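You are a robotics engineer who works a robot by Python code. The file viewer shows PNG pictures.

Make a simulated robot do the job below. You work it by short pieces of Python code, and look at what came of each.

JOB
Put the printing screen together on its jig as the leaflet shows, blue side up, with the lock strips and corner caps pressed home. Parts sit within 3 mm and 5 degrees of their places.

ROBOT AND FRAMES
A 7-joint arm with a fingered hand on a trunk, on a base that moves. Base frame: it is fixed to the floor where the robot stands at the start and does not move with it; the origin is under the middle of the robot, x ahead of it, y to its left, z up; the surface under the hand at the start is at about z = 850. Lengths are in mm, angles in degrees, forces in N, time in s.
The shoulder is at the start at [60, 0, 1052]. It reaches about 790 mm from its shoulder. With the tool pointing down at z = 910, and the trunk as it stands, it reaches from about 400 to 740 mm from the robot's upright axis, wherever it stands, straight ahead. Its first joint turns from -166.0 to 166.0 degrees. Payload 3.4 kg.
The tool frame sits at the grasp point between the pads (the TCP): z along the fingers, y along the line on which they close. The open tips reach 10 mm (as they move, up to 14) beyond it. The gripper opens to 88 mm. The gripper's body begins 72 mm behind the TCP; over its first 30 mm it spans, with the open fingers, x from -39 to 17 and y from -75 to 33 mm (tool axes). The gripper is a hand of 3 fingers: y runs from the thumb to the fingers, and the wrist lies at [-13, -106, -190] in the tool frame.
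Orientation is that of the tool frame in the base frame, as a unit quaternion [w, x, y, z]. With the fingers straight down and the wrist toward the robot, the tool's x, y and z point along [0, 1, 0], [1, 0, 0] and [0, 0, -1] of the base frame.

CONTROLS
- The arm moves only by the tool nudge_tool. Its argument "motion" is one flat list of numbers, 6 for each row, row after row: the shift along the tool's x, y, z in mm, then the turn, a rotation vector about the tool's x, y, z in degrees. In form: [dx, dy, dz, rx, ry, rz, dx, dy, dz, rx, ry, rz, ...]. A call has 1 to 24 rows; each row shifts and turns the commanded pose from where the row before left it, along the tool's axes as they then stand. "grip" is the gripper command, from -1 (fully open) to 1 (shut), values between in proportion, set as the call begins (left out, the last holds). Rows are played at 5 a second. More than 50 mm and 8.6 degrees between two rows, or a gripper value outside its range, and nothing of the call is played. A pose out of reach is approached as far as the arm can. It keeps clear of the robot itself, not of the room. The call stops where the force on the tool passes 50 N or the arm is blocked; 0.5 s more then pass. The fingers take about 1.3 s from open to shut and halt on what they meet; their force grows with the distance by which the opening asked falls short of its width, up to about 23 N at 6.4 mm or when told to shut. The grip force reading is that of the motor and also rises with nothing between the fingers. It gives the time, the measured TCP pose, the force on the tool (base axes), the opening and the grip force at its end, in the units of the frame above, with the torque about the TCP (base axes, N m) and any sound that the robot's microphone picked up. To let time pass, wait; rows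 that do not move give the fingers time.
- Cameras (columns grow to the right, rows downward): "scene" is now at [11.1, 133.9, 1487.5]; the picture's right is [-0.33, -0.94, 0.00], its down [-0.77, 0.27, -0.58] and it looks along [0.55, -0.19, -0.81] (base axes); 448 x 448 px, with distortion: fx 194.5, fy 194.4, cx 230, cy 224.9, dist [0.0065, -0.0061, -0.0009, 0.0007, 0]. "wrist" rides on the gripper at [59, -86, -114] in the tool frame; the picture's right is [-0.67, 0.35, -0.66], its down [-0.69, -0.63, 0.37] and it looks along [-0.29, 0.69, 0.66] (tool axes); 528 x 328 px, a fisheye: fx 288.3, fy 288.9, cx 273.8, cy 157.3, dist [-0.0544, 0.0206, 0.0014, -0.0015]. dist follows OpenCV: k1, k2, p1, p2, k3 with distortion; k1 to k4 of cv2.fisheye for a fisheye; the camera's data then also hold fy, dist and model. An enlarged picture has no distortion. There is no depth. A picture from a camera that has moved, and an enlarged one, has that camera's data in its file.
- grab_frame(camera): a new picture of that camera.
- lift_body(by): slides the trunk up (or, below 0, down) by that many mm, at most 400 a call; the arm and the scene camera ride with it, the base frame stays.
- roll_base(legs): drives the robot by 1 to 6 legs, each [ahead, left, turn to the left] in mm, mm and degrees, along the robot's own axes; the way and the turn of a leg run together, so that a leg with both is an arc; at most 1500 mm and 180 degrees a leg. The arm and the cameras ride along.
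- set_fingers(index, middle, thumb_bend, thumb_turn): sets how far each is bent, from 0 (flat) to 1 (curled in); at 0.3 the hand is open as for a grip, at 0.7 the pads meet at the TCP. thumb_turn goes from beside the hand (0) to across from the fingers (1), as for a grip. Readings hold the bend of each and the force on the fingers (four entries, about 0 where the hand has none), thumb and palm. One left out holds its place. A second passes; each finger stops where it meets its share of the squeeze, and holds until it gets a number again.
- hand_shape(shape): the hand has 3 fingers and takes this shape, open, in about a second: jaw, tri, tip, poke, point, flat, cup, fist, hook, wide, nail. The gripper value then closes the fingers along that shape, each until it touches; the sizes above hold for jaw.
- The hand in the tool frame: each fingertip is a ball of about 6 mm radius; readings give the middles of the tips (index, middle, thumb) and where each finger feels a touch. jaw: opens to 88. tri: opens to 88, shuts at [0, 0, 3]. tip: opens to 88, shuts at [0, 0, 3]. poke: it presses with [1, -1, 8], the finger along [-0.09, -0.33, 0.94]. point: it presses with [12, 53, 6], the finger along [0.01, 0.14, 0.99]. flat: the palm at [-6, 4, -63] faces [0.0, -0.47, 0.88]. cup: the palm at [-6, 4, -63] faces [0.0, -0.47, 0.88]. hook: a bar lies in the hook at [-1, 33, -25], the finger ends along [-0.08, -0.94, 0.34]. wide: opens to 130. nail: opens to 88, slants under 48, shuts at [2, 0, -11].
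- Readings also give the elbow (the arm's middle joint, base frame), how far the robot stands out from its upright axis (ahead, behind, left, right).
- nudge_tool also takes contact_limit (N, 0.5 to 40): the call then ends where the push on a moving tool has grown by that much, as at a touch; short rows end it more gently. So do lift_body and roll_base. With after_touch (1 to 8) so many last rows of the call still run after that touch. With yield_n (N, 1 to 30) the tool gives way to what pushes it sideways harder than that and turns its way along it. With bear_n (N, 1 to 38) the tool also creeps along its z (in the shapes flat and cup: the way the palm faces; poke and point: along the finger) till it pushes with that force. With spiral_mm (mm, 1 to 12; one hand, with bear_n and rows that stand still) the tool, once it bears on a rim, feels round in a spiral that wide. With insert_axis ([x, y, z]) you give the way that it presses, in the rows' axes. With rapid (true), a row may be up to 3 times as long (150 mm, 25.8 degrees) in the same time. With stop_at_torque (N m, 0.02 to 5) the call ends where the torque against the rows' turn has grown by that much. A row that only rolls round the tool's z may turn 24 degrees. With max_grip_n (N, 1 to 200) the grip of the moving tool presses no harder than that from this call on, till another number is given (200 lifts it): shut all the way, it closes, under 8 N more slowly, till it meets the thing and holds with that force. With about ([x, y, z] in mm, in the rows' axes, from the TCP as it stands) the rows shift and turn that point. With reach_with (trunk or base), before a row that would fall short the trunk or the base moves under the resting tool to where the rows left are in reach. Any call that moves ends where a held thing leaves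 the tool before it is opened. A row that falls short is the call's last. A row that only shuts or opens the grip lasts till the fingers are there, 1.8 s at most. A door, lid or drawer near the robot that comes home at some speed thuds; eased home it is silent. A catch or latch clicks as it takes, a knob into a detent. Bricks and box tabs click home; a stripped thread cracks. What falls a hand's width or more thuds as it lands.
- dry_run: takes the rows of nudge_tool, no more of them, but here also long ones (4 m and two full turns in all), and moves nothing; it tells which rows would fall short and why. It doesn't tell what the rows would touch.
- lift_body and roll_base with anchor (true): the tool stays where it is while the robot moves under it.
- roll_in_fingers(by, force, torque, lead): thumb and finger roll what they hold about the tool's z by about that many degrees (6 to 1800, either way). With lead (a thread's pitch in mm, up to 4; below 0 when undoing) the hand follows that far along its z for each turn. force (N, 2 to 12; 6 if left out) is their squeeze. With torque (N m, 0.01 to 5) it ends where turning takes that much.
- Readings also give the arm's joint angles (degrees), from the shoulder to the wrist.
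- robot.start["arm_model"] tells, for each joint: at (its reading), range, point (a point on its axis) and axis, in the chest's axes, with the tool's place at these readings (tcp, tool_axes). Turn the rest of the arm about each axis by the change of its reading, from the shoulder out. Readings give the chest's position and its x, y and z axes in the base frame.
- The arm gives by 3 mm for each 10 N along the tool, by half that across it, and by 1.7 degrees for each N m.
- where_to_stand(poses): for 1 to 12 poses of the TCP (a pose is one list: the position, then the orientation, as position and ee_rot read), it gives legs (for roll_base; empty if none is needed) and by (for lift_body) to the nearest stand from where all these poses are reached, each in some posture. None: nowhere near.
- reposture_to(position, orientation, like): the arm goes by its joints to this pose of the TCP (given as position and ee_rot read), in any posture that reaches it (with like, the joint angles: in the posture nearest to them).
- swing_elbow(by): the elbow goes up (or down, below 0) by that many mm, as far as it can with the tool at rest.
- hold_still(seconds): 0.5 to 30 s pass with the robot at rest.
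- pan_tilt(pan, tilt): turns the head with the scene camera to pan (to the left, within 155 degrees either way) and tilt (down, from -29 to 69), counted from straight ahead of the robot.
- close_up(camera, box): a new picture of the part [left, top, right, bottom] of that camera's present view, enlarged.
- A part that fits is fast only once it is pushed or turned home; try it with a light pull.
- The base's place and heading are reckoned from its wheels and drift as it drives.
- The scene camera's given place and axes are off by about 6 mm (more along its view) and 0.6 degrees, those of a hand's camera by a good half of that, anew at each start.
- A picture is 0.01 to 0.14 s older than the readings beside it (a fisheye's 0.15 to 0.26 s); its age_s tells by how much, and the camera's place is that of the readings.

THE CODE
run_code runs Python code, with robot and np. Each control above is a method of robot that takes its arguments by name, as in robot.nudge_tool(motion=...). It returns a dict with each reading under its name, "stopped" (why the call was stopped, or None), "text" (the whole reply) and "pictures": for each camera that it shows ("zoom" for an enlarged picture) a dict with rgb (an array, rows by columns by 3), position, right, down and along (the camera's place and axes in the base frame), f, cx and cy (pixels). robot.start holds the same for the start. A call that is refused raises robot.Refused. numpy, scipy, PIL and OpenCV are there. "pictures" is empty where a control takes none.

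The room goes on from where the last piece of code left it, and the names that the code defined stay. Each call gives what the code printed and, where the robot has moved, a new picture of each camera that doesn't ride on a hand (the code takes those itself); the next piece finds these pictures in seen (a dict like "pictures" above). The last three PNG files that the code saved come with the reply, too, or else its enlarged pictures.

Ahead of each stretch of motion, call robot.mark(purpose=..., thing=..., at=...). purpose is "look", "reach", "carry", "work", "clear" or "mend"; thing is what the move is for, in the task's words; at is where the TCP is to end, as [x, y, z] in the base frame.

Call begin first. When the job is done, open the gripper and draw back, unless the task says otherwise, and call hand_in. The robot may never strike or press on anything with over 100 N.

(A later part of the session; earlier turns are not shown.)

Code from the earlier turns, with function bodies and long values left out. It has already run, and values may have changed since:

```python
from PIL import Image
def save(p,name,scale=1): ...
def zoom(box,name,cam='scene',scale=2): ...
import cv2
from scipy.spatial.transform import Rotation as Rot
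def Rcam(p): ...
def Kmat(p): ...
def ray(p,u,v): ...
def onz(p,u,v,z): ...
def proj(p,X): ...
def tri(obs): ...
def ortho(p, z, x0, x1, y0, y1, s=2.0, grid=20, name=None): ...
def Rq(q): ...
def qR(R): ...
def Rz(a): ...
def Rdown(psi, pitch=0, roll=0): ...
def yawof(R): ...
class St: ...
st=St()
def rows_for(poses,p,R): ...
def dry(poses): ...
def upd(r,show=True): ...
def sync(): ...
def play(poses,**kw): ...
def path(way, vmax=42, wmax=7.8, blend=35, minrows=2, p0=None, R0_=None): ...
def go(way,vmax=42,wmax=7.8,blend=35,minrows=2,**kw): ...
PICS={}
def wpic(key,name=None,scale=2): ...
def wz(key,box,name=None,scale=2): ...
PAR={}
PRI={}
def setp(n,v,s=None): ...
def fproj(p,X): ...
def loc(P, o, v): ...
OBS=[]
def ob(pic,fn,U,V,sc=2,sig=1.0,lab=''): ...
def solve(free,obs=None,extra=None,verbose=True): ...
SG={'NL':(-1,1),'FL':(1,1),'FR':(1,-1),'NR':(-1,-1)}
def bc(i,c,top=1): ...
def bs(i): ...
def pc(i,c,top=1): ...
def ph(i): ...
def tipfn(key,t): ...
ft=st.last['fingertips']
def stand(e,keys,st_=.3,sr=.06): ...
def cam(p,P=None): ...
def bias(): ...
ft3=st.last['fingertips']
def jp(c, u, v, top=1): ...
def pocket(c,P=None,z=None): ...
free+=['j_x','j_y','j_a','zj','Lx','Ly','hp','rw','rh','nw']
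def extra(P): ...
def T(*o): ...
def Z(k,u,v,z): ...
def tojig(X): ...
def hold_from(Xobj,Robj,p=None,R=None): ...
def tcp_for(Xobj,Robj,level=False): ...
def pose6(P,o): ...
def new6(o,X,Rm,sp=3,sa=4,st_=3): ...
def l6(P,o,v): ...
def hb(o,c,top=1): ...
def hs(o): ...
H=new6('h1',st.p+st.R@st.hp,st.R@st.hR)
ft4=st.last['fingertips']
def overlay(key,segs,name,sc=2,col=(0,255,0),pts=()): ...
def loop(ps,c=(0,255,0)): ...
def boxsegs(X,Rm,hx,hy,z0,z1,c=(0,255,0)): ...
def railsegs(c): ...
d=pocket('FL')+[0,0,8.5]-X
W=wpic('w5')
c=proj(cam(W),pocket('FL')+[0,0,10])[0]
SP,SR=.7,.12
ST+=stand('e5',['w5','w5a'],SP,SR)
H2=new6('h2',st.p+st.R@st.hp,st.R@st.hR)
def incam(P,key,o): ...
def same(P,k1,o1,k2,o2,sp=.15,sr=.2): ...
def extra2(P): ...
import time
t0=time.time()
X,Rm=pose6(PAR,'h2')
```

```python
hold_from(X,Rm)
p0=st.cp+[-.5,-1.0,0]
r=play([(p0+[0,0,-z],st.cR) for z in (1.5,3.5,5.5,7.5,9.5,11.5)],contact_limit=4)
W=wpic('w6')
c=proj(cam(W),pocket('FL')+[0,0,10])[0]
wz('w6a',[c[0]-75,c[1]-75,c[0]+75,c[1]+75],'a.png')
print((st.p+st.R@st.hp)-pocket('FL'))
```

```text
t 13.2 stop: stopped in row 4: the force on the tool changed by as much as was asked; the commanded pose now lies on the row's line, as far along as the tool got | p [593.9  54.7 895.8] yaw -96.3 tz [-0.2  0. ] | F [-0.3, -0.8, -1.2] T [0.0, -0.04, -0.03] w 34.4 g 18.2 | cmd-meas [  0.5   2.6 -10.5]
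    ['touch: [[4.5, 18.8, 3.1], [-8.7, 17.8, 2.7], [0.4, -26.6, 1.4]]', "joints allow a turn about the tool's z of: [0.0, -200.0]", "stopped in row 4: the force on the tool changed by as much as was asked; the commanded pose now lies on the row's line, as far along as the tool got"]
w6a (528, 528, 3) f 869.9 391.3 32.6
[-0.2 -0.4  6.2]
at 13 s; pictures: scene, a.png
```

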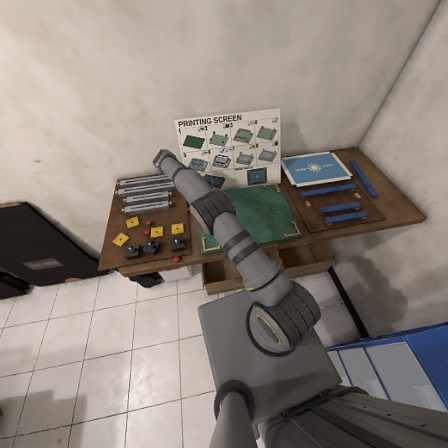

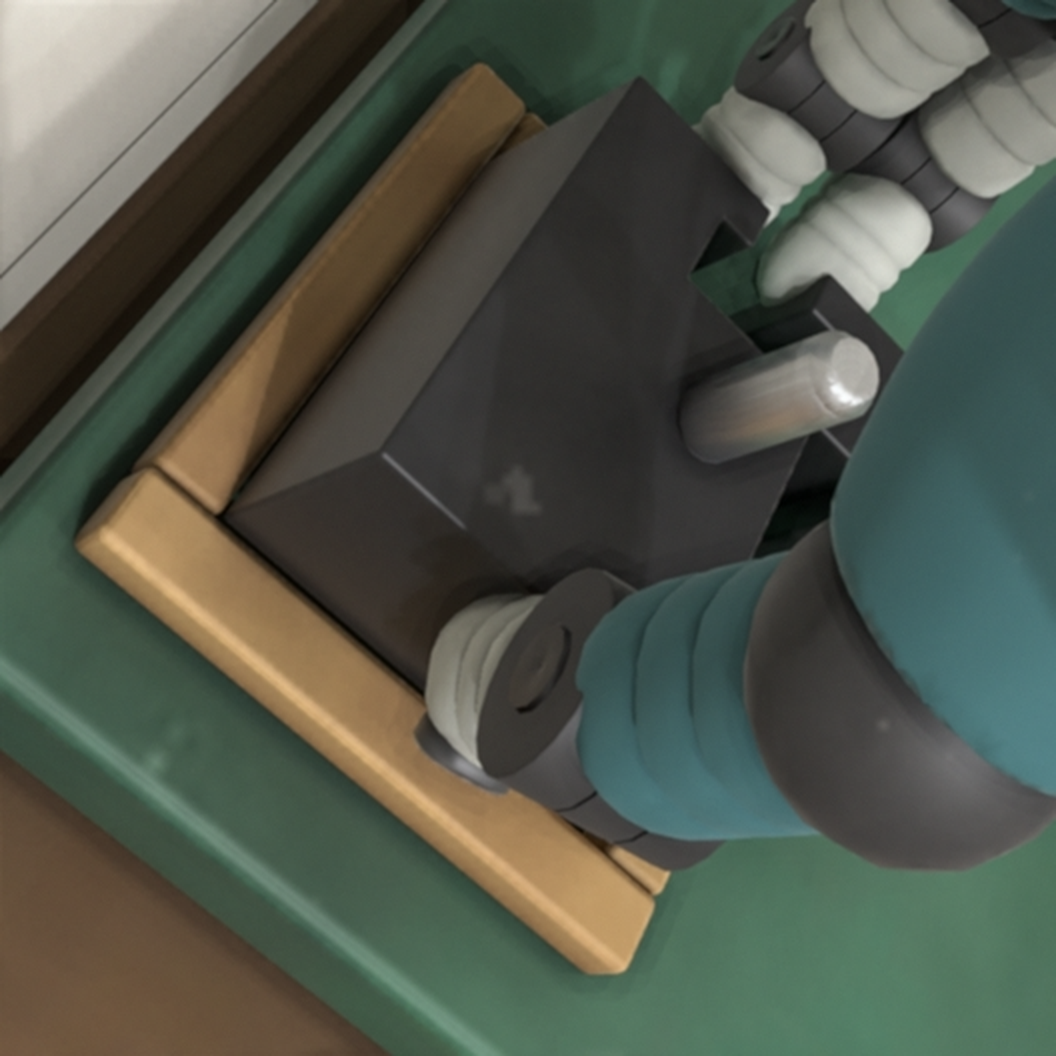

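```python
S6=stand('e6',['w6','w6a'],SP,SR);ST+=S6
for t,uv in {'II':(219,516),'OO':(101,531),'eO':(622,971),'Oe':(485,61),'Ie':(526,110),'eI':(656,901)}.items(): ob('w6a',jp('FL',t[0],t[1]),*uv,lab='FL'+t,sig=1.8)
H3=new6('h3',st.p+st.R@st.hp,st.R@st.hR)
ob('w6a',hb('h3','NL'),383,453,lab='hNL');ob('w6a',hb('h3','FL'),638,75,lab='hFL');ob('w6a',hb('h3','NL',0),224,513,lab='hNL0');ob('w6a',hs('h3'),852,371,lab='hs')
sub=[o for o in OBS if o[0]=='w6a']
s=solve(S6+H3,sub,extra=lambda P: same(P,'w5a','h2','w6a','h3',.3,.5))
X,Rm=pose6(PAR,'h3');print('block-pocket',X-pocket('FL'),PAR['h3_a']-PAR['j_a'],'in hand',st.R.T@(X-st.p))
for c in SG: print(c, Rz(-PAR['j_a'])@(hb('h3',c,0)(PAR)-pocket('FL')))
c=proj(cam(W),jp('FL','I','I')(PAR))[0]; wz('w6b',[c[0]-20,c[1]-20,c[0]+20,c[1]+20],'a.png')
c=proj(cam(W),jp('FL','I','i')(PAR))[0]; wz('w6c',[c[0]-20,c[1]-20,c[0]+20,c[1]+20],'b.png')
c=proj(cam(PICS['jFL']|{'cx':230,'cy':224.9,'f':194.5}),pocket('FL'))[0]; zoom([c[0]-18,c[1]-18,c[0]+18,c[1]+18],'c.png');
```

```text
e6_dx=0.69(0.22), e6_dy=0.42(0.22), e6_dz=-0.79(0.43), e6_rx=0.00(0.12), e6_ry=0.01(0.12), e6_rz=0.02(0.11), h3_x=594.22(0.27), h3_y=59.24(0.28), h3_z=871.92(0.48), h3_a=-97.59(0.26), h3_u=1.02(0.32), h3_v=0.78(0.31)
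rms 0.5 []
block-pocket [0.9 0.2 4.5] -89.54433139053752 in hand [-0.1 -4.6 23.9]
NL [22.5 22.3  5.2]
FL [ 22.8 -21.3   4.6]
FR [-20.8 -21.6   3.8]
NR [-21.1  22.    4.4]
w6b (528, 528, 3) f 1969.7 917.1 -249.1
w6c (528, 528, 3) f 1969.7 597.1 167.8
at 13 s; pictures: a.png, b.png, c.png
```

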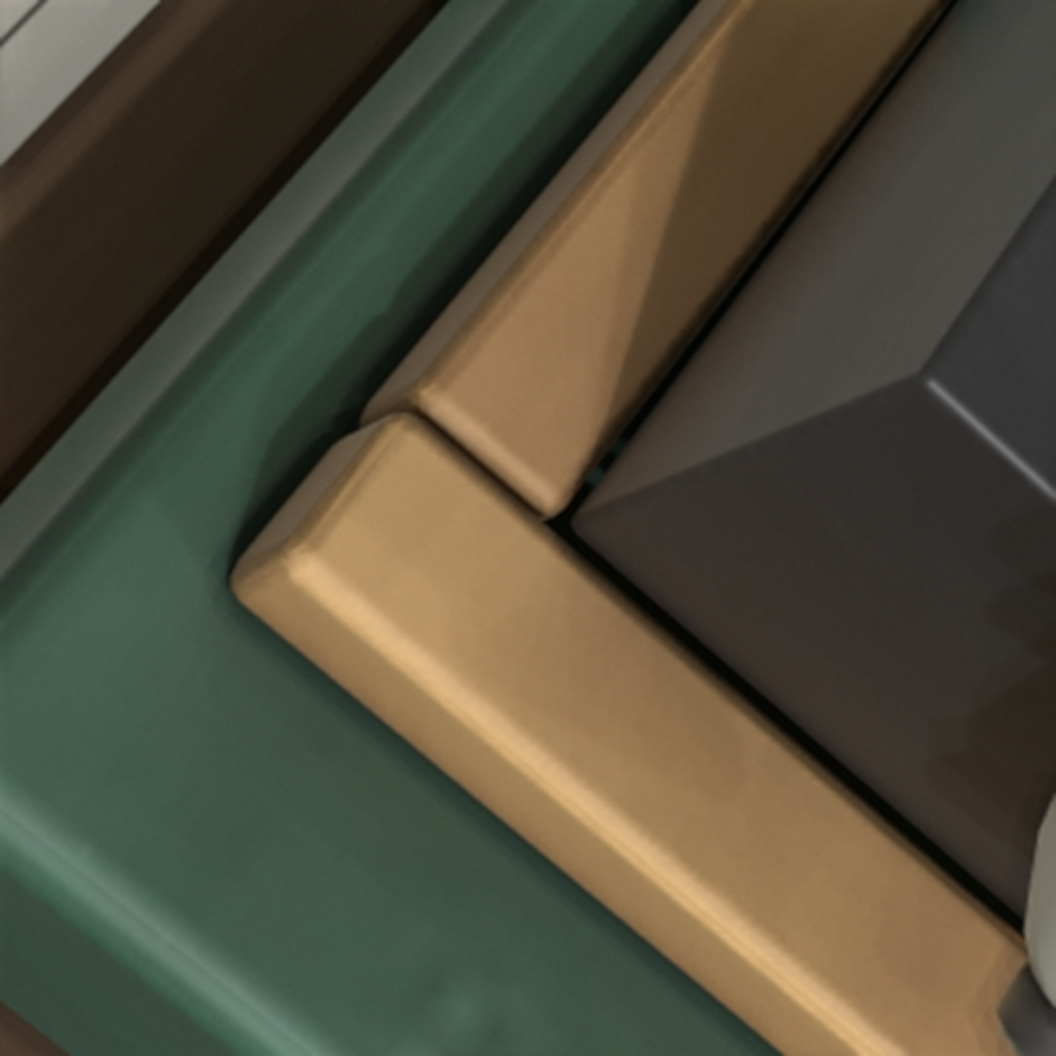

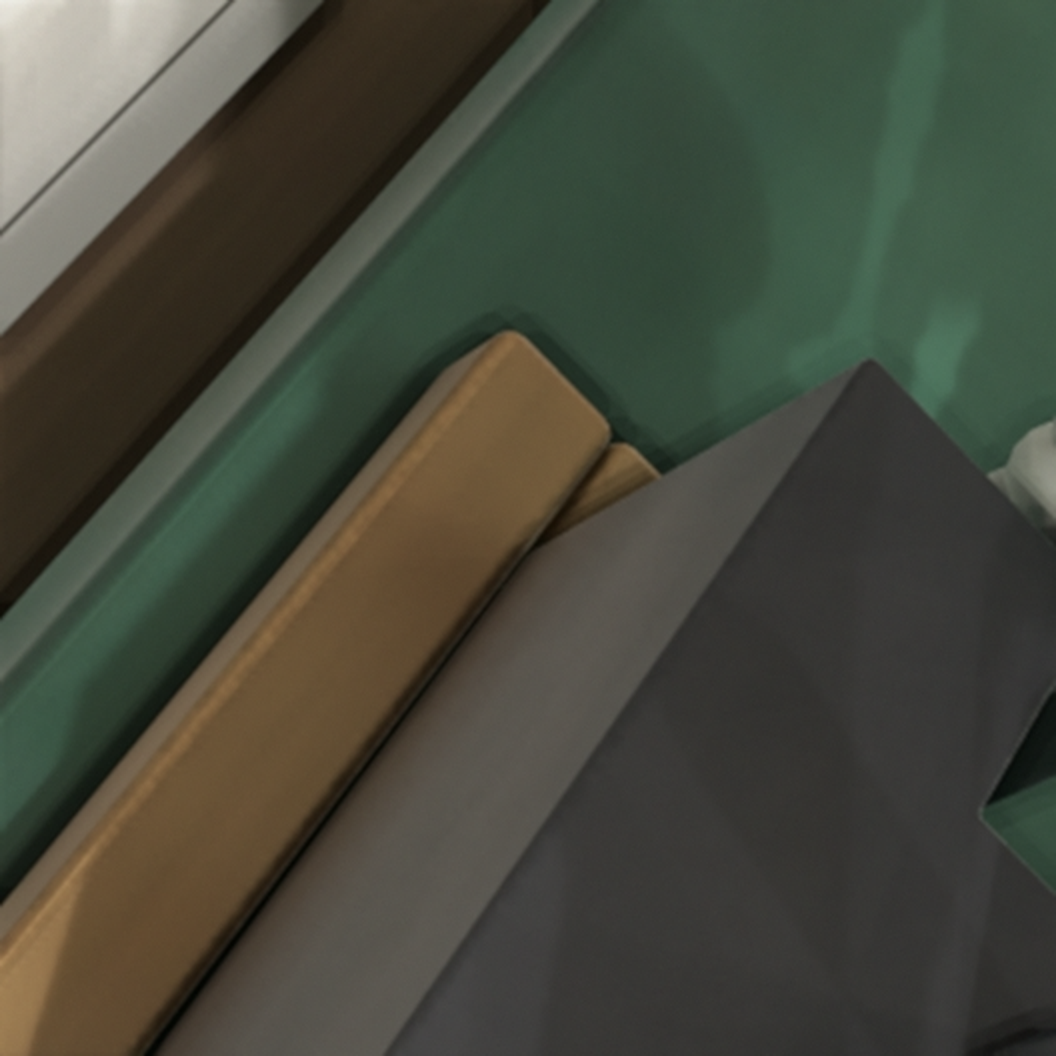

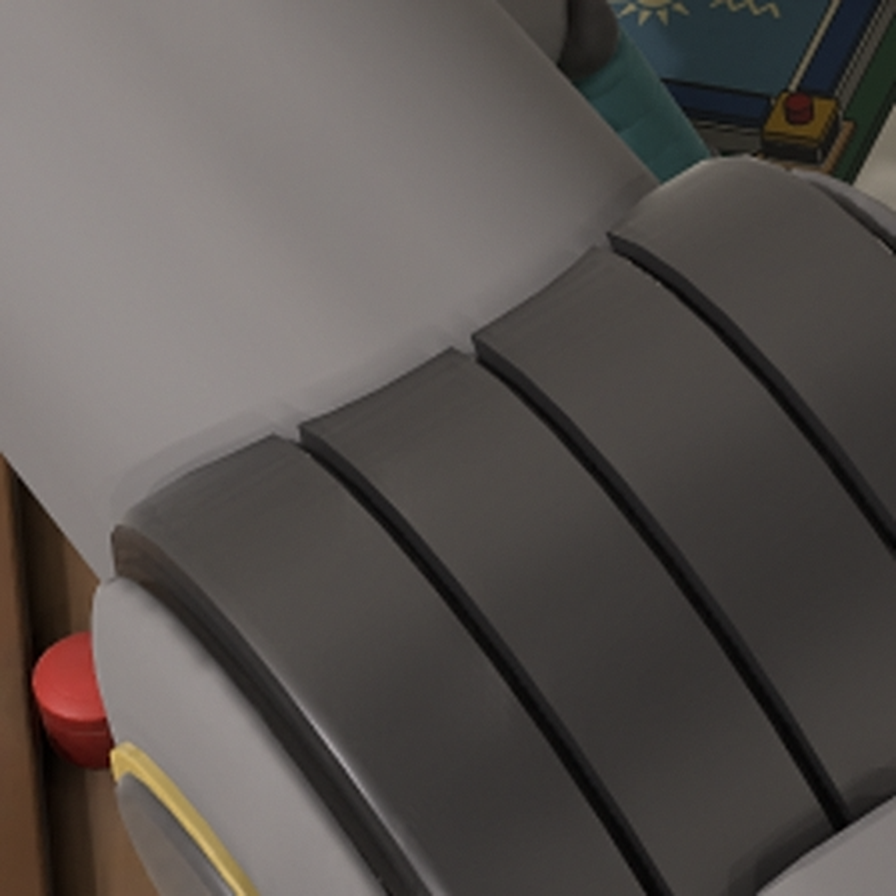

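```python
hold_from(X,Rm)
JR=lambda: Rz(PAR['j_a'])
p0=st.cp+JR()@[-.9,-.2,0]; R=Rz(-.45)@st.cR
r=play([(p0+[0,0,-z],R) for z in (-.3,1.5,3.5,5.5,7.5)],contact_limit=4)
W=wpic('w7')
c=proj(cam(W),pocket('FL')+[0,0,10])[0]
wz('w7a',[c[0]-75,c[1]-75,c[0]+75,c[1]+75],'a.png')
print((st.p+st.R@st.hp)-pocket('FL'))
```

```text
t 15.1 stop: stopped in row 5: the force on the tool changed by as much as was asked; the commanded pose now lies on the row's line, as far along as the tool got | p [592.9  54.5 890.3] yaw -96.8 tz [-0.1 -0.1] | F [0.4, 1.0, -0.2] T [0.02, 0.02, -0.02] w 34.4 g 18.3 | cmd-meas [ 0.1  0.1 -2. ]
    ['touch: [[4.9, 18.6, 2.8], [-8.9, 17.8, 3.2], [-0.5, -26.3, 2.3]]', "joints allow a turn about the tool's z of: [0.0, -200.0]", "stopped in row 5: the force on the tool changed by as much as was asked; the commanded pose now lies on the row's line, as far along as the tool got"]
w7a (528, 528, 3) f 874.6 380.6 36.1
[-0. -0. -1.]
at 15 s; pictures: scene, a.png
```

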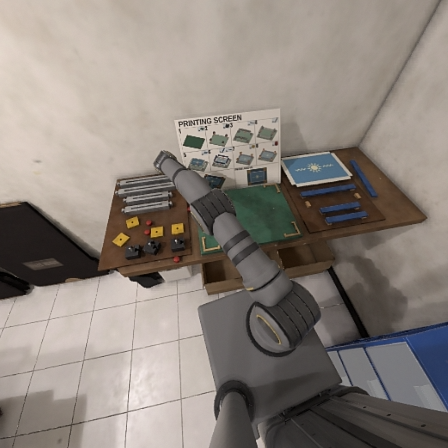

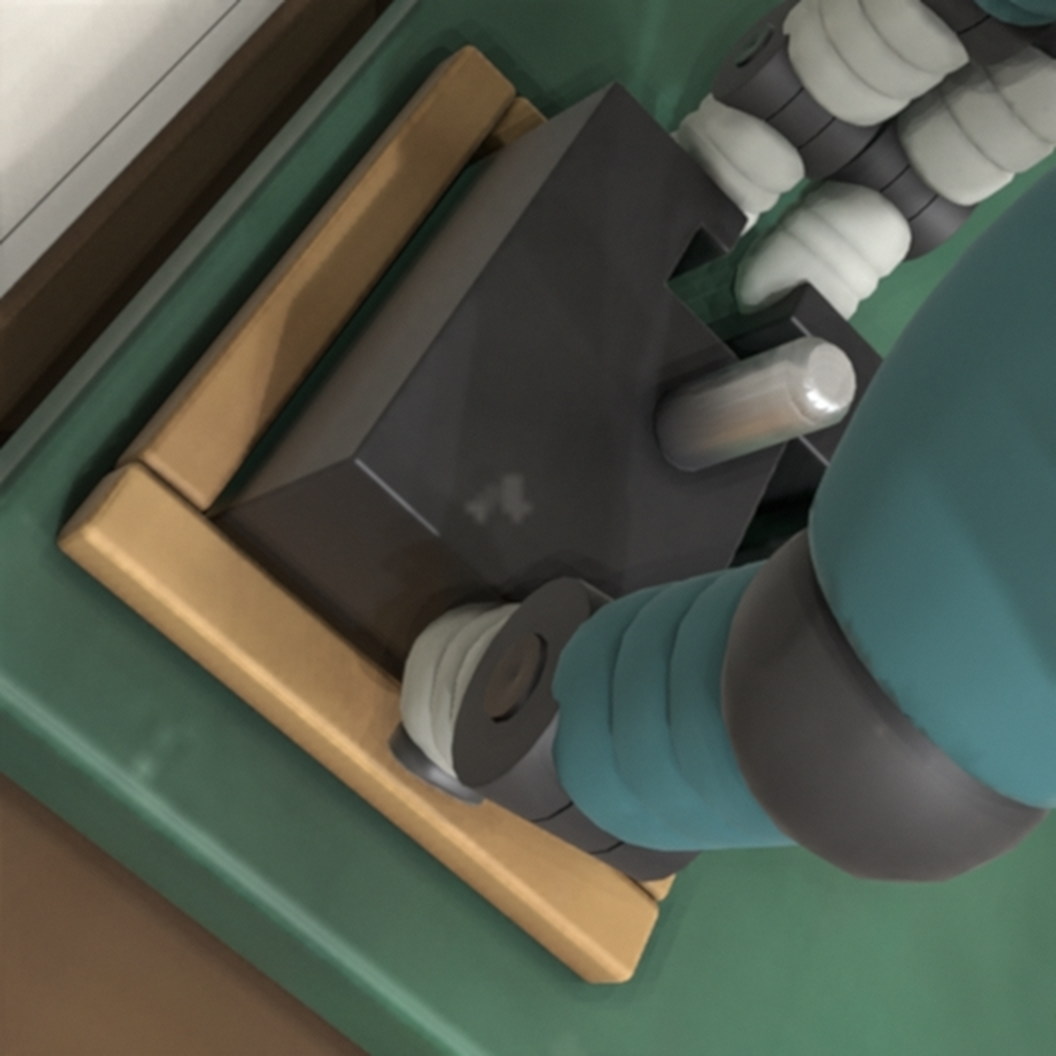

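```python
S7=stand('e7',['w7','w7a'],SP,SR);ST+=S7
for t,uv in {'II':(205,513),'OO':(84,531),'eO':(627,980),'Oe':(472,42),'Ie':(516,94),'eI':(660,906)}.items(): ob('w7a',jp('FL',t[0],t[1]),*uv,lab='FL'+t,sig=1.8)
H4=new6('h4',st.p+st.R@st.hp,st.R@st.hR)
ob('w7a',hb('h4','NL'),356,459,lab='hNL');ob('w7a',hb('h4','FL'),615,82,lab='hFL');ob('w7a',hs('h4'),829,378,lab='hs')
sub=[o for o in OBS if o[0]=='w7a']
s=solve(S7+H4,sub,extra=lambda P: same(P,'w6a','h3','w7a','h4',.3,.5))
X,Rm=pose6(PAR,'h4');print('block-pocket',X-pocket('FL'),PAR['h4_a']-PAR['j_a'],'in hand',st.R.T@(X-st.p))
for c in SG: print(c, Rz(-PAR['j_a'])@(hb('h4',c,0)(PAR)-pocket('FL')))
c=proj(cam(W),jp('FL','I','N')(PAR))[0]; wz('w7b',[c[0]-20,c[1]-35,c[0]+40,c[1]+25],'a.png')
overlay('w7a',boxsegs(X,Rm,PAR['ba']/2,PAR['ba']/2,0,PAR['bh'])+railsegs('FL'),'b.png')
```

```text
e7_dx=0.06(0.21), e7_dy=0.27(0.21), e7_dz=-1.01(0.42), e7_rx=-0.01(0.12), e7_ry=-0.00(0.12), e7_rz=-0.01(0.11), h4_x=592.89(0.30), h4_y=58.77(0.30), h4_z=866.79(0.48), h4_a=-98.26(0.26), h4_u=0.78(0.35), h4_v=0.84(0.31)
rms 0.42 []
block-pocket [-0.5 -0.3 -0.6] -90.20714442763517 in hand [-0.5 -4.3 23.5]
NL [21.5 21.4 -0. ]
FL [ 21.3 -22.2  -0.7]
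FR [-22.3 -22.   -1.3]
NR [-22.1  21.6  -0.6]
w7b (528, 528, 3) f 1969.7 779.8 -135.7
at 15 s; pictures: a.png, b.png
```

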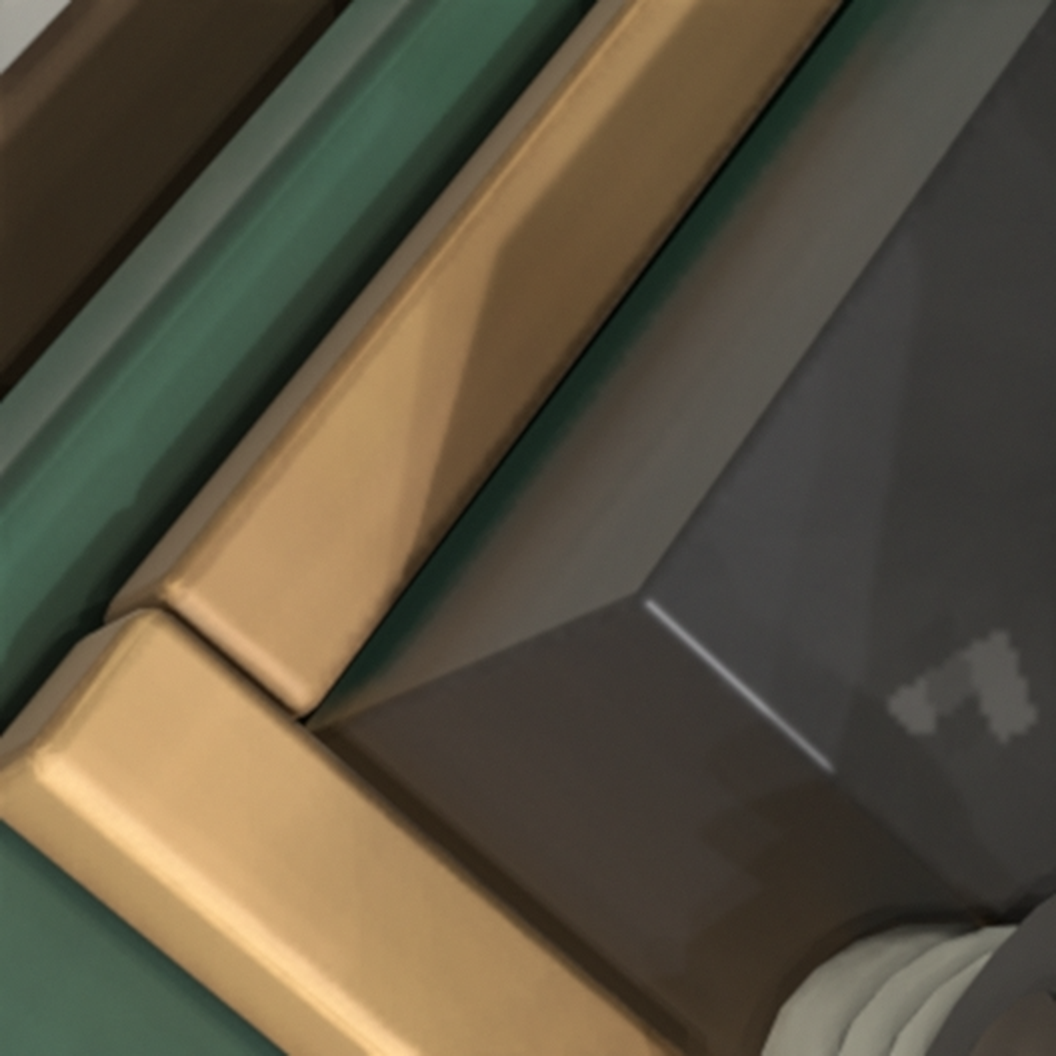

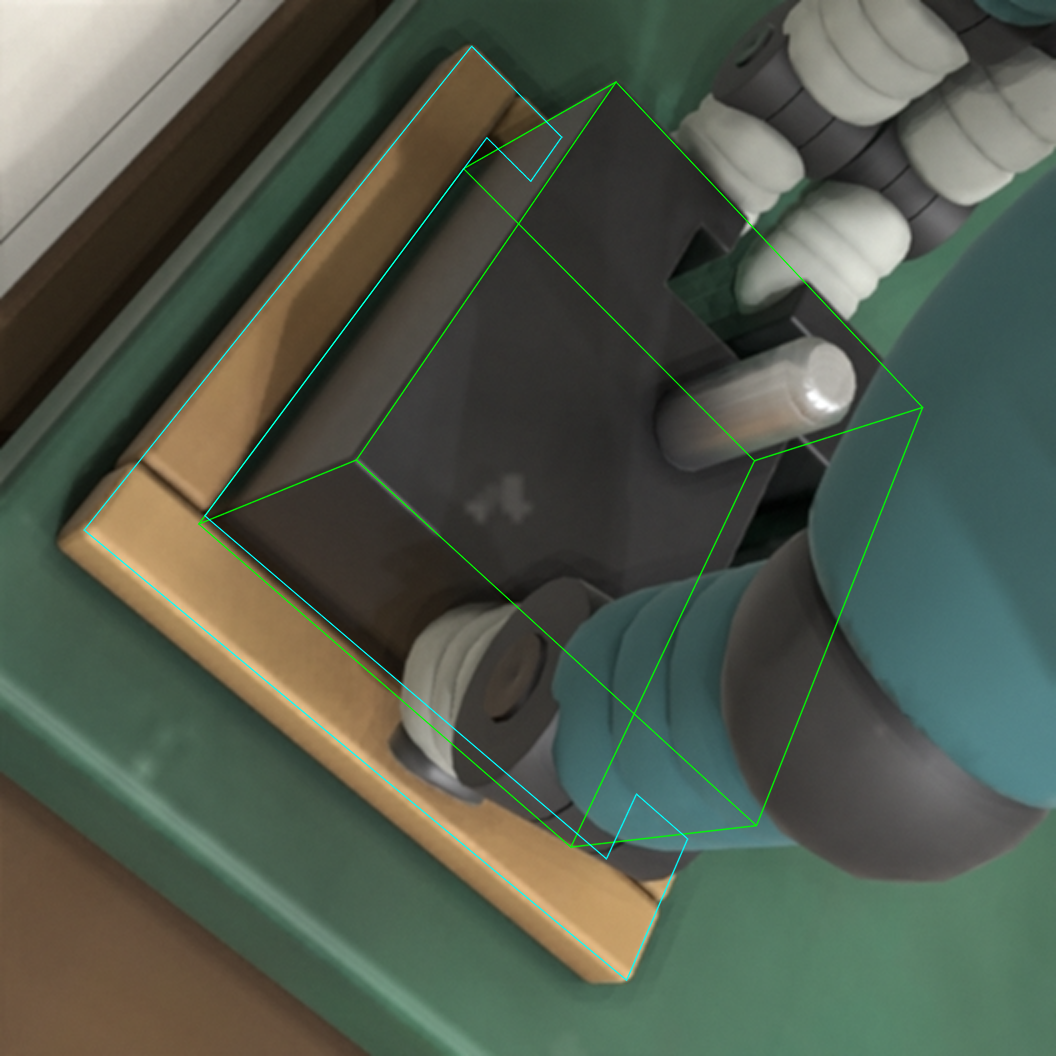

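```python
PLACED={'FL':(X.copy(),PAR['h4_a'])}
def gcmd(w): return float(np.interp(w,[0,61.9,77.8,87.5],[1,-0.35,-0.7,-1]))
def mark(pu,th,p): robot.mark(purpose=pu,thing=th,at=[round(float(x),1) for x in p])
def release(w,thing,up=45):
    mark('clear',thing,st.cp+[0,0,up]); return play([(st.cp,st.cR)],grip=gcmd(w))
def level(): return Rdown(yawof(st.cR))
def settle_to(p,R,vmax=14,**kw):
    # final approach, with the error that the readings show taken out
    e=st.cp-st.p; E=st.cR@st.R.T
    return go([(np.array(p)+e,E@R)],vmax=vmax,**kw)
release(60,'corner block')
R=Rdown(PAR['b3_a']); g=np.array([PAR['b3_x'],PAR['b3_y'],877.5])+R[:,0]*1.8+R[:,1]*4
mark('reach','corner block',g)
go([(st.cp+[0,0,60],level()),(g+[0,0,75],R),(g+[0,0,32],R)],blend=25)
W=wpic('w8');c=proj(cam(W),loc(PAR,'b3',[0,0,875]))[0];wz('w8a',[c[0]-80,c[1]-80,c[0]+80,c[1]+80])
overlay('w8a',boxsegs(loc(PAR,'b3',[0,0,PAR['zt']]),Rz(PAR['b3_a']),PAR['ba']/2,PAR['ba']/2,0,PAR['bh']),'a.png')
```

```text
t 16.6 stop: None | p [593.6  56.4 890.8] yaw -96.8 tz [-0.1 -0.1] | F [0.2, -0.3, 0.3] T [0.03, -0.04, -0.01] w 58.8 g 0.1 | cmd-meas [-0.7 -1.9 -0.5]
    ['mean force: [0.2, -0.17, 0.3]', "joints allow a turn about the tool's z of: [0.0, -200.0]"]
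t 20.2 stop: None | p [435.2 360.8 910.9] yaw -8.0 tz [ 0.2 -0. ] | F [0.5, -0.9, -0.1] T [-0.02, 0.03, 0.01] w 58.7 g 0.0 | cmd-meas [ 0.4 -1.3 -1.4]
    ["joints allow a turn about the tool's z of: [60.0, -150.0]"]
w8a (528, 528, 3) f 774.2 433.8 21.1
at 20 s; pictures: scene, a.png
```

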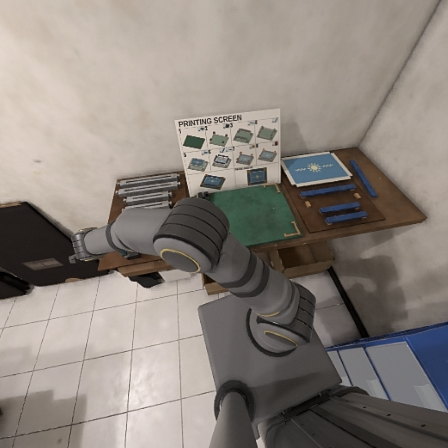

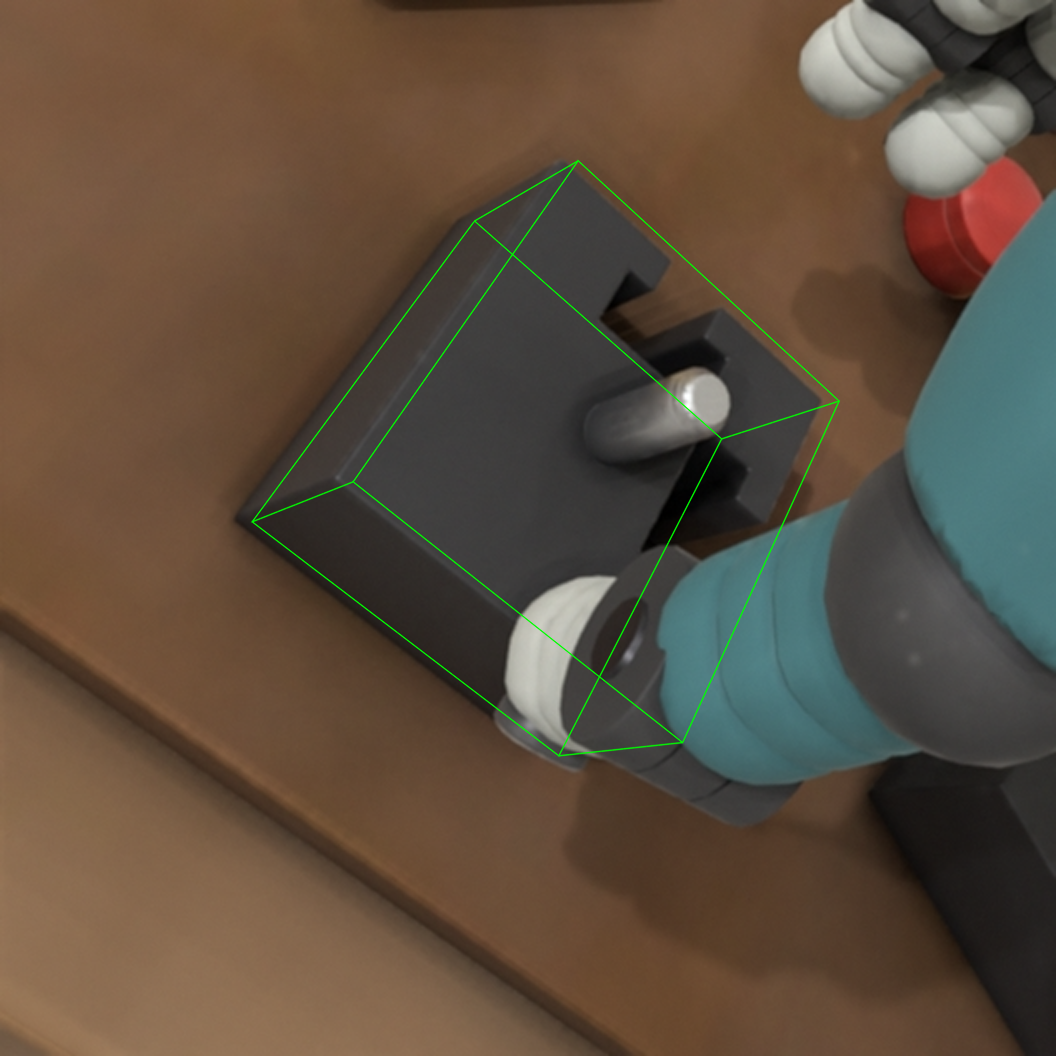

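```python
keys=[k for k in ('w0','w1','w2','w3','w4','w5','w6','w7','w8')]
MP=np.mean([PICS[k]['tR'].T@(PICS[k]['position']-PICS[k]['tp']) for k in keys],0)
MR=Rot.from_matrix([Rcam(PICS[k])@PICS[k]['tR'] for k in keys]).mean().as_matrix()
print(MP,np.std([PICS[k]['tR'].T@(PICS[k]['position']-PICS[k]['tp']) for k in keys],0).round(2))
def fuse(p):
    if 'raw' not in p: p['raw']=(np.array(p['position']),Rcam(p),p['tp'].copy(),p['tR'].copy())
    cp,cR,tp,tR=p['raw']
    R2=Rot.from_matrix([tR,cR.T@MR]).mean().as_matrix(); t2=(tp+cp-R2@MP)/2
    p['tp'],p['tR']=t2,R2; p['position']=t2+R2@MP; p['right'],p['down'],p['along']=MR@R2.T
    return p
for k,p in PICS.items():
    if 'tp' in p: fuse(p)
NV=[9]
def view(centers=(),half=80,names=(),full=None):
    # one stand: whole picture and close-ups around given base points; returns key
    k='w%d'%NV[0]; e='e%d'%NV[0]; NV[0]+=1
    W=fuse(wpic(k,full)); ks=[k]
    for i,X in enumerate(centers):
        h=half[i] if hasattr(half,'__len__') else half
        c=proj(cam(W),X)[0]; b=[max(c[0]-h,0),max(c[1]-h,0),min(c[0]+h,528),min(c[1]+h,328)]
        p=dict(robot.close_up(camera='wrist',box=[int(t) for t in b])['pictures']['zoom']);p['tp']=st.p.copy();p['tR']=st.R.copy();PICS[k+'abcdefg'[i]]=fuse(p);ks.append(k+'abcdefg'[i])
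        if i<len(names) and names[i]: save(p,names[i],2)
    st.S=stand(e,ks,SP,SR); st.k=k; st.e=e; print('view',ks)
    return k
def more(X,half,name,suffix):
    k=st.k;c=proj(cam(PICS[k]),X)[0] if len(X)==3 else X; b=[max(c[0]-half,0),max(c[1]-half,0),min(c[0]+half,528),min(c[1]+half,328)]
    p=dict(robot.close_up(camera='wrist',box=[int(t) for t in b])['pictures']['zoom']);p['tp']=st.p.copy();p['tR']=st.R.copy();p['stand']=st.e;PICS[k+suffix]=fuse(p)
    if name: save(p,name,2)
def truetcp(k,P=None):
    P=P or PAR;p=PICS[k];e=p['stand'];Q=Rot.from_rotvec([P[e+'_r'+a] for a in 'xyz'],degrees=True).as_matrix();c=np.array([P[e+'_c'+a] for a in 'xyz'])
    return Q@(p['tp']-c)+c+np.array([P[e+'_d'+a] for a in 'xyz']),Q@p['tR']
def sub(*ks): return [o for o in OBS if any(o[0]==k or (o[0].startswith(k) and o[0][len(k):].isalpha()) for k in ks)]
def relgo(k,p,R,**kw):
    # move so that the true TCP of view k ends at (p,R)
    tp,tR=truetcp(k); return go([(st.cp+np.array(p)-tp,R@tR.T@st.cR)],**kw)
SP,SR=.6,.1
S8=stand('e8',['w8','w8a'],SP,SR);ST+=S8
for c,uv in {'NL':(337,478),'FL':(562,160),'FR':(822,402)}.items(): ob('w8a',bc(3,c),*uv,lab='b3'+c)
ob('w8a',bc(3,'NL',0),234,518);ob('w8a',bc(3,'FL',0),459,219);ob('w8a',bs(3),706,399);ob('w8a',bc(2,'FL',0),869,795,lab='b2FL0')
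# fingertips and touch as constraints in the true tool frame
OBS[:]=[o for o in OBS if o[5] not in('idx','mid')]
def tipfn(k,t): return lambda P: (lambda a:a[0]+a[1]@np.array(t))(truetcp(k,P))
ob('w2a',tipfn('w2a',ft[0]),870,110,sig=3.5,lab='idx');ob('w2a',tipfn('w2a',ft[1]),956,197,sig=3.5,lab='mid');ob('w3a',tipfn('w3a',ft3[1]),651,373,sig=3.5,lab='mid')
ft8=st.last['fingertips'];ob('w8a',tipfn('w8a',ft8[0]),850,67,sig=3.5,lab='idx');ob('w8a',tipfn('w8a',ft8[1]),935,146,sig=3.5,lab='mid')
def inhand(P,k,o):
    tp,tR=truetcp(k,P);X,Rm=pose6(P,o);return tR.T@(X-tp),tR.T@Rm
def extraG(P):
    r=same(P,'w4a','h1','w5a','h2')+same(P,'w5a','h2','w6a','h3',.3,.5)+same(P,'w6a','h3','w7a','h4',.3,.5)
    for k,o in (('w4a','h1'),('w5a','h2'),('w6a','h3'),('w7a','h4')): r.append((inhand(P,k,o)[0][1]+3.9)/.6)
    r.append((P['h4_z']-P['zj']-.3)/.3)
    return r
for e in range(9):
    for a in 'xyz': PRI[f'e{e}_d{a}']=(0,SP);PRI[f'e{e}_r{a}']=(0,SR)
OBS[:]=[o for o in OBS if not(o[0]=='z3' and o[5] in('NLOO','NLOe'))]
t0=time.time();s=solve(free+ST+H+H2+H3+H4,extra=extraG);print(time.time()-t0)
print(truetcp('w8')[0],st.p)
```

```text
[  58.7  -85.5 -114.5] [0.6 0.5 0.7]
w_rx=0.11(0.11), w_ry=-0.12(0.11), w_rz=0.44(0.10), w_tx=1.43(0.49), w_ty=1.35(0.47), w_tz=3.77(0.70), s_rx=0.17(0.11), s_ry=0.85(0.12), s_rz=-0.40(0.10), s_tx=1.54(1.57), s_ty=2.81(1.65), s_tz=5.89(1.57), zt=858.13(0.66), ba=43.52(0.11), bh=23.83(0.15), sh=17.52(0.16), so=-0.10(0.11), pa=43.84(0.14), pt=7.27(0.19), b1_x=408.69(0.39), b1_y=204.21(0.45), b1_a=-7.93(0.29), b2_x=427.41(0.41), b2_y=293.41(0.46), b2_a=-34.48(0.32), b3_x=430.96(0.43), b3_y=358.54(0.47), b3_a=-7.94(0.21), b4_x=441.89(0.51), b4_y=435.88(0.54), b4_a=-8.12(0.18), p1_x=483.16(0.41), p1_y=193.69(0.46), p1_a=-7.94(0.30), p2_x=494.12(0.45), p2_y=270.96(0.46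), p2_a=-7.70(0.49), p3_x=573.59(0.74), p3_y=357.09(0.68), p3_a=8.04(1.17), p4_x=504.83(0.52), p4_y=401.79(0.53), p4_a=42.64(0.24), b5_x=434.27(0.55), b5_y=437.52(0.58), b5_a=-9.86(0.30), j_x=462.40(0.60), j_y=-74.12(0.58), j_a=-8.06(0.12), zj=867.92(0.66), Lx=220.29(0.45), Ly=299.88(0.66), hp=22.74(0.10), rw=6.63(0.10), rh=4.76(0.25), nw=6.07(0.17), e0_dx=-0.69(0.56), e0_dy=-0.52(0.53), e0_dz=0.00(0.55), e0_rx=-0.04(0.09), e0_ry=0.08(0.10), e0_rz=-0.05(0.09), e1_dx=0.44(0.37), e1_dy=0.25(0.37), e1_dz=-0.82(0.47), e1_rx=0.18(0.10), e1_ry=0.02(0.09), e1_rz=-0.05(0.07), e2_dx=0.04(0.35), e2_dy=0.43(0.38), e2_dz=-0.17(0.41), e2_rx=-0.01(0.09), e2_ry=0.01(0.09), e2_rz=0.03(0.08), e3_dx=-0.20(0.38), e3_dy=0.41(0.47), e3_dz=-0.90(0.47), e3_rx=-0.01(0.10), e3_ry=0.00(0.10), e3_rz=-0.01(0.10), e4_dx=0.22(0.38), e4_dy=-0.21(0.37), e4_dz=2.57(0.70), e4_rx=-0.01(0.10), e4_ry=0.02(0.10), e4_rz=0.01(0.09), e5_dx=-0.72(0.38), e5_dy=-0.48(0.36), e5_dz=0.41(0.47), e5_rx=-0.01(0.10), e5_ry=0.00(0.10), e5_rz=0.01(0.09), e6_dx=0.65(0.37), e6_dy=0.33(0.35), e6_dz=-0.73(0.49), e6_rx=0.00(0.10), e6_ry=0.00(0.10), e6_rz=0.01(0.09), e7_dx=0.05(0.36), e7_dy=0.27(0.34), e7_dz=-0.31(0.42), e7_rx=-0.00(0.10), e7_ry=-0.00(0.10), e7_rz=-0.02(0.09), e8_dx=0.16(0.35), e8_dy=-0.51(0.35), e8_dz=1.28(0.54), e8_rx=-0.11(0.12), e8_ry=-0.07(0.10), e8_rz=0.10(0.11), h1_x=593.59(0.51), h1_y=56.43(0.46), h1_z=894.93(0.89), h1_a=-97.40(0.28), h1_u=0.92(0.33), h1_v=0.40(0.32), h2_x=593.27(0.50), h2_y=60.13(0.44), h2_z=876.47(0.72), h2_a=-97.72(0.27), h2_u=0.85(0.31), h2_v=0.28(0.31), h3_x=593.62(0.51), h3_y=59.27(0.44), h3_z=872.81(0.74), h3_a=-97.55(0.29), h3_u=0.95(0.34), h3_v=0.60(0.33), h4_x=592.40(0.52), h4_y=58.90(0.45), h4_z=868.03(0.66), h4_a=-98.16(0.30), h4_u=0.78(0.43), h4_v=0.58(0.38)
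rms 7.38 [('w8a', 'b2FL0', (np.float64(18.4), np.float64(-142.3)))]
19.894665002822876
[435.6 360.5 912.2] [435.2 360.8 910.9]
at 20 s; pictures: none, as the robot has not moved
```

```python
OBS[:]=[o for o in OBS if o[5]!='b2FL0']
def go(way,vmax=42,wmax=7.8,blend=35,minrows=2,still=0,**kw):
    ps=path(way,vmax,wmax,blend,minrows); ps=ps+[ps[-1]]*still
    while len(ps)>24:
        r=play(ps[:24],**kw); ps=ps[24:]
        if r['stopped']: return r
    return play(ps,**kw)
R=Rdown(PAR['b3_a']); g=np.array([PAR['b3_x'],PAR['b3_y'],878])+R[:,0]*1.8+R[:,1]*3.8
settle_to(g,R,vmax=16)
r=play([(st.cp,st.cR)],grip=1,max_grip_n=18)
assert 30<r['gripper_width']<42
hold_from(st.p+st.R@np.array([-1.8,-3.9,st.p[2]-PAR['zt']]),Rz(yawof(st.R)-1))
p,R=tcp_for(pocket('NL')+[0,0,11],Rz(PAR['j_a']),True);print(p,yawof(R))
mark('carry','corner block',p)
e=st.cp-st.p
go([(st.cp+[0,0,70],st.cR),(p+e+[0,0,50],R),(p+e,R)],blend=25,still=1)
k=view([pocket('NL')+[0,0,12]],78,['a.png'])
```

```text
t 21.1 stop: None | p [437.1 360.4 877.5] yaw -8.2 tz [0.1 0.2] | F [0.0, -0.6, -0.6] T [0.03, 0.01, 0.02] w 58.7 g 0.0 | cmd-meas [-1.8 -1.9 -0.9]
    ["joints allow a turn about the tool's z of: [70.0, -160.0]"]
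t 22.5 stop: None | p [434.1 360.8 876.9] yaw -8.2 tz [0.1 0.2] | F [0.4, 0.1, -0.6] T [0.03, 0.01, -0.01] w 38.8 g 18.0 | cmd-meas [ 1.2 -2.3 -0.3]
    ['mean force: [0.03, 0.25, 0.07]', 'touch: [[5.1, 19.7, 2.8], [-10.0, 19.5, 3.0], [0.4, -24.2, 2.3]]', "joints allow a turn about the tool's z of: [70.0, -160.0]"]
[378.5  91.1 897.7] -7.0604062445590365
t 25.4 stop: None | p [379.7  89.2 896.1] yaw -7.0 tz [0.2 0.2] | F [-0.4, 0.1, 0.1] T [0.0, 0.0, 0.03] w 35.7 g 18.2 | cmd-meas [-0.  -0.4  1.3]
    ['touch: [[4.9, 21.3, 3.8], [-10.3, 20.2, 3.1], [-0.2, -23.0, 2.9]]', "joints allow a turn about the tool's z of: [200.0, 0.0]"]
view ['w9', 'w9a']
at 25 s; pictures: scene, a.png
```

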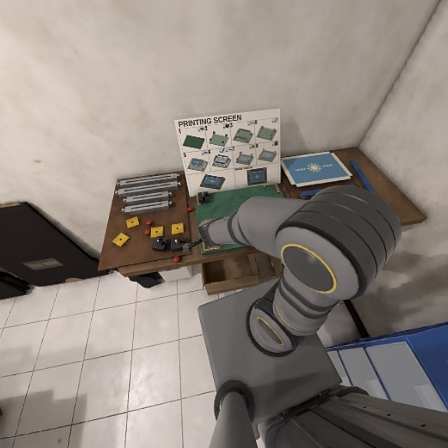

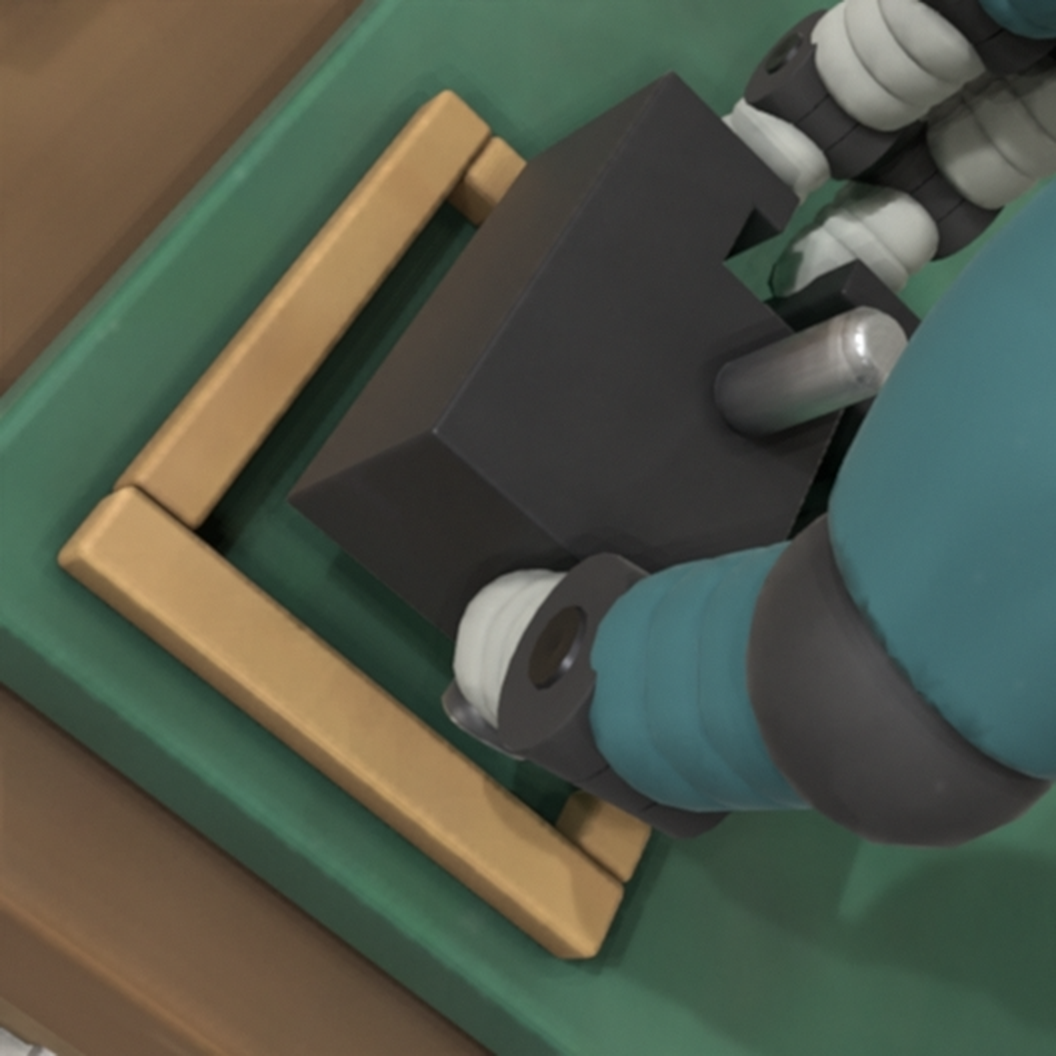

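```python
def play(poses,**kw):
    p0,R0_=st.cp.copy(),st.cR.copy()
    r=robot.nudge_tool(motion=rows_for(poses,st.cp,st.cR),**kw)
    st.cp=np.array(poses[-1][0],float); st.cR=poses[-1][1]
    if r['stopped'] and 'in row' in r['stopped'] and not any(k in kw for k in('yield_n','bear_n')):
        import re
        i=int(re.search(r'in row (\d+)',r['stopped']).group(1))-1; i=min(i,len(poses)-1)
        m=np.array(r['position'])+st.e0
        a=np.array(poses[i-1][0],float) if i>0 else p0; b=np.array(poses[i][0],float); d=b-a
        st.cp=a+d*((m-a)@d)/(d@d) if d@d>1e-6 else b; st.cR=poses[i][1]
        if np.linalg.norm(st.cp-m)>6 or np.linalg.norm(Rot.from_matrix(st.cR.T@Rq(r['ee_rot'])).as_rotvec(degrees=True))>1.2: st.cp=np.array(r['position'],float);st.cR=Rq(r['ee_rot'])
        upd(r)
    else:
        upd(r)
        if r['stopped'] or any(k in kw for k in('yield_n','bear_n')): sync()
    return r
st.e0=np.zeros(3)
def touchy():
    t=np.array(st.last['touch']); return (t[:-1,1].mean()+t[-1,1])/2
def clicks(pic,c,d,sig=1.8):
    for t,uv in d.items(): ob(pic,jp(c,t[0],t[1]),*uv,lab=c+t,sig=sig)
def report(o,c,rot):
    X,Rm=pose6(PAR,o); d=X-pocket(c); da=(PAR[o+'_a']-PAR['j_a']-rot+180)%360-180
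    print('offset (jig axes)',(JR().T@d).round(2).tolist(),'dyaw %.2f'%da,'tilt %.2f %.2f'%(PAR[o+'_u'],PAR[o+'_v']),'in hand',inhand(PAR,st.k,o)[0]); return d,da
clicks('w9a','NL',{'II':(193,529),'OO':(82,548),'eO':(449,88),'eI':(493,134),'Oe':(596,956),'Ie':(626,886)})
H5=new6('h5',st.p+st.R@st.hp,st.R@st.hR,st_=1)
ob('w9a',hb('h5','NL'),436,431);ob('w9a',hb('h5','FL'),671,71);ob('w9a',hb('h5','NL',0),287,497);ob('w9a',hs('h5'),882,344)
ty=touchy();print(ty)
ST+=st.S
s=solve(st.S+H5,sub('w9'),extra=lambda P:[(inhand(P,'w9','h5')[0][1]-ty)/.7])
d,da=report('h5','NL',0)
```

```text
-1.125
e9_dx=0.88(0.21), e9_dy=-0.44(0.21), e9_dz=0.60(0.42), e9_rx=0.02(0.10), e9_ry=-0.04(0.10), e9_rz=-0.07(0.10), h5_x=378.05(0.38), h5_y=87.13(0.32), h5_z=878.06(0.59), h5_a=-7.49(0.33), h5_u=-0.21(0.43), h5_v=0.24(0.37)
rms 0.51 []
offset (jig axes) [4.02, -2.11, 10.14] dyaw 0.57 tilt -0.21 0.24 in hand [-2.4 -1.3 18.9]
at 25 s; pictures: none, as the robot has not moved
```

```python
def corr(o,Xt,da,tilt=False):
    X,Rm=pose6(PAR,o); tp,tR=truetcp(st.k)
    Q=Rz(-da) if not tilt else Rz(PAR[o+'_a']-da)@Rm.T
    return st.cp+(Q@(tp-X)+np.array(Xt)-tp), Q@st.cR
def lower(o,Xt,da,zs,lim=4,tilt=False,**kw):
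    p,R=corr(o,Xt,da,tilt); st.e0=st.cp-truetcp(st.k)[0]; st.goal=p.copy()
    r=play([(p+[0,0,z],R) for z in zs],contact_limit=lim,**kw)
    print('height over goal by reading %.1f'%(st.p[2]+st.e0[2]-p[2])); return r
lower('h5',pocket('NL'),da,[9,8,6,4,2,0,-2])
k=view([pocket('NL')+[0,0,10]],78,['a.png'])
```

```text
t 26.5 stop: None | p [378.7  94.5 892.8] yaw -7.7 tz [-0.2  0.3] | F [-0.5, -1.1, 1.7] T [0.0, -0.06, -0.04] w 35.5 g 17.9 | cmd-meas [-2.7 -3.1 -7.6]
    ['touch: [[3.5, 21.4, 3.4], [-9.7, 20.4, 2.9], [-0.2, -23.3, 1.8]]', 'out of reach, approached as far as the arm can: row 5 (row 5: joint 4 at its end (1 is at the shoulder); short by 3.0 mm and 0.0 degrees)', "joints allow a turn about the tool's z of: [200.0, 0.0]"]
height over goal by reading 6.0
view ['w10', 'w10a']
at 27 s; pictures: scene, a.png
```

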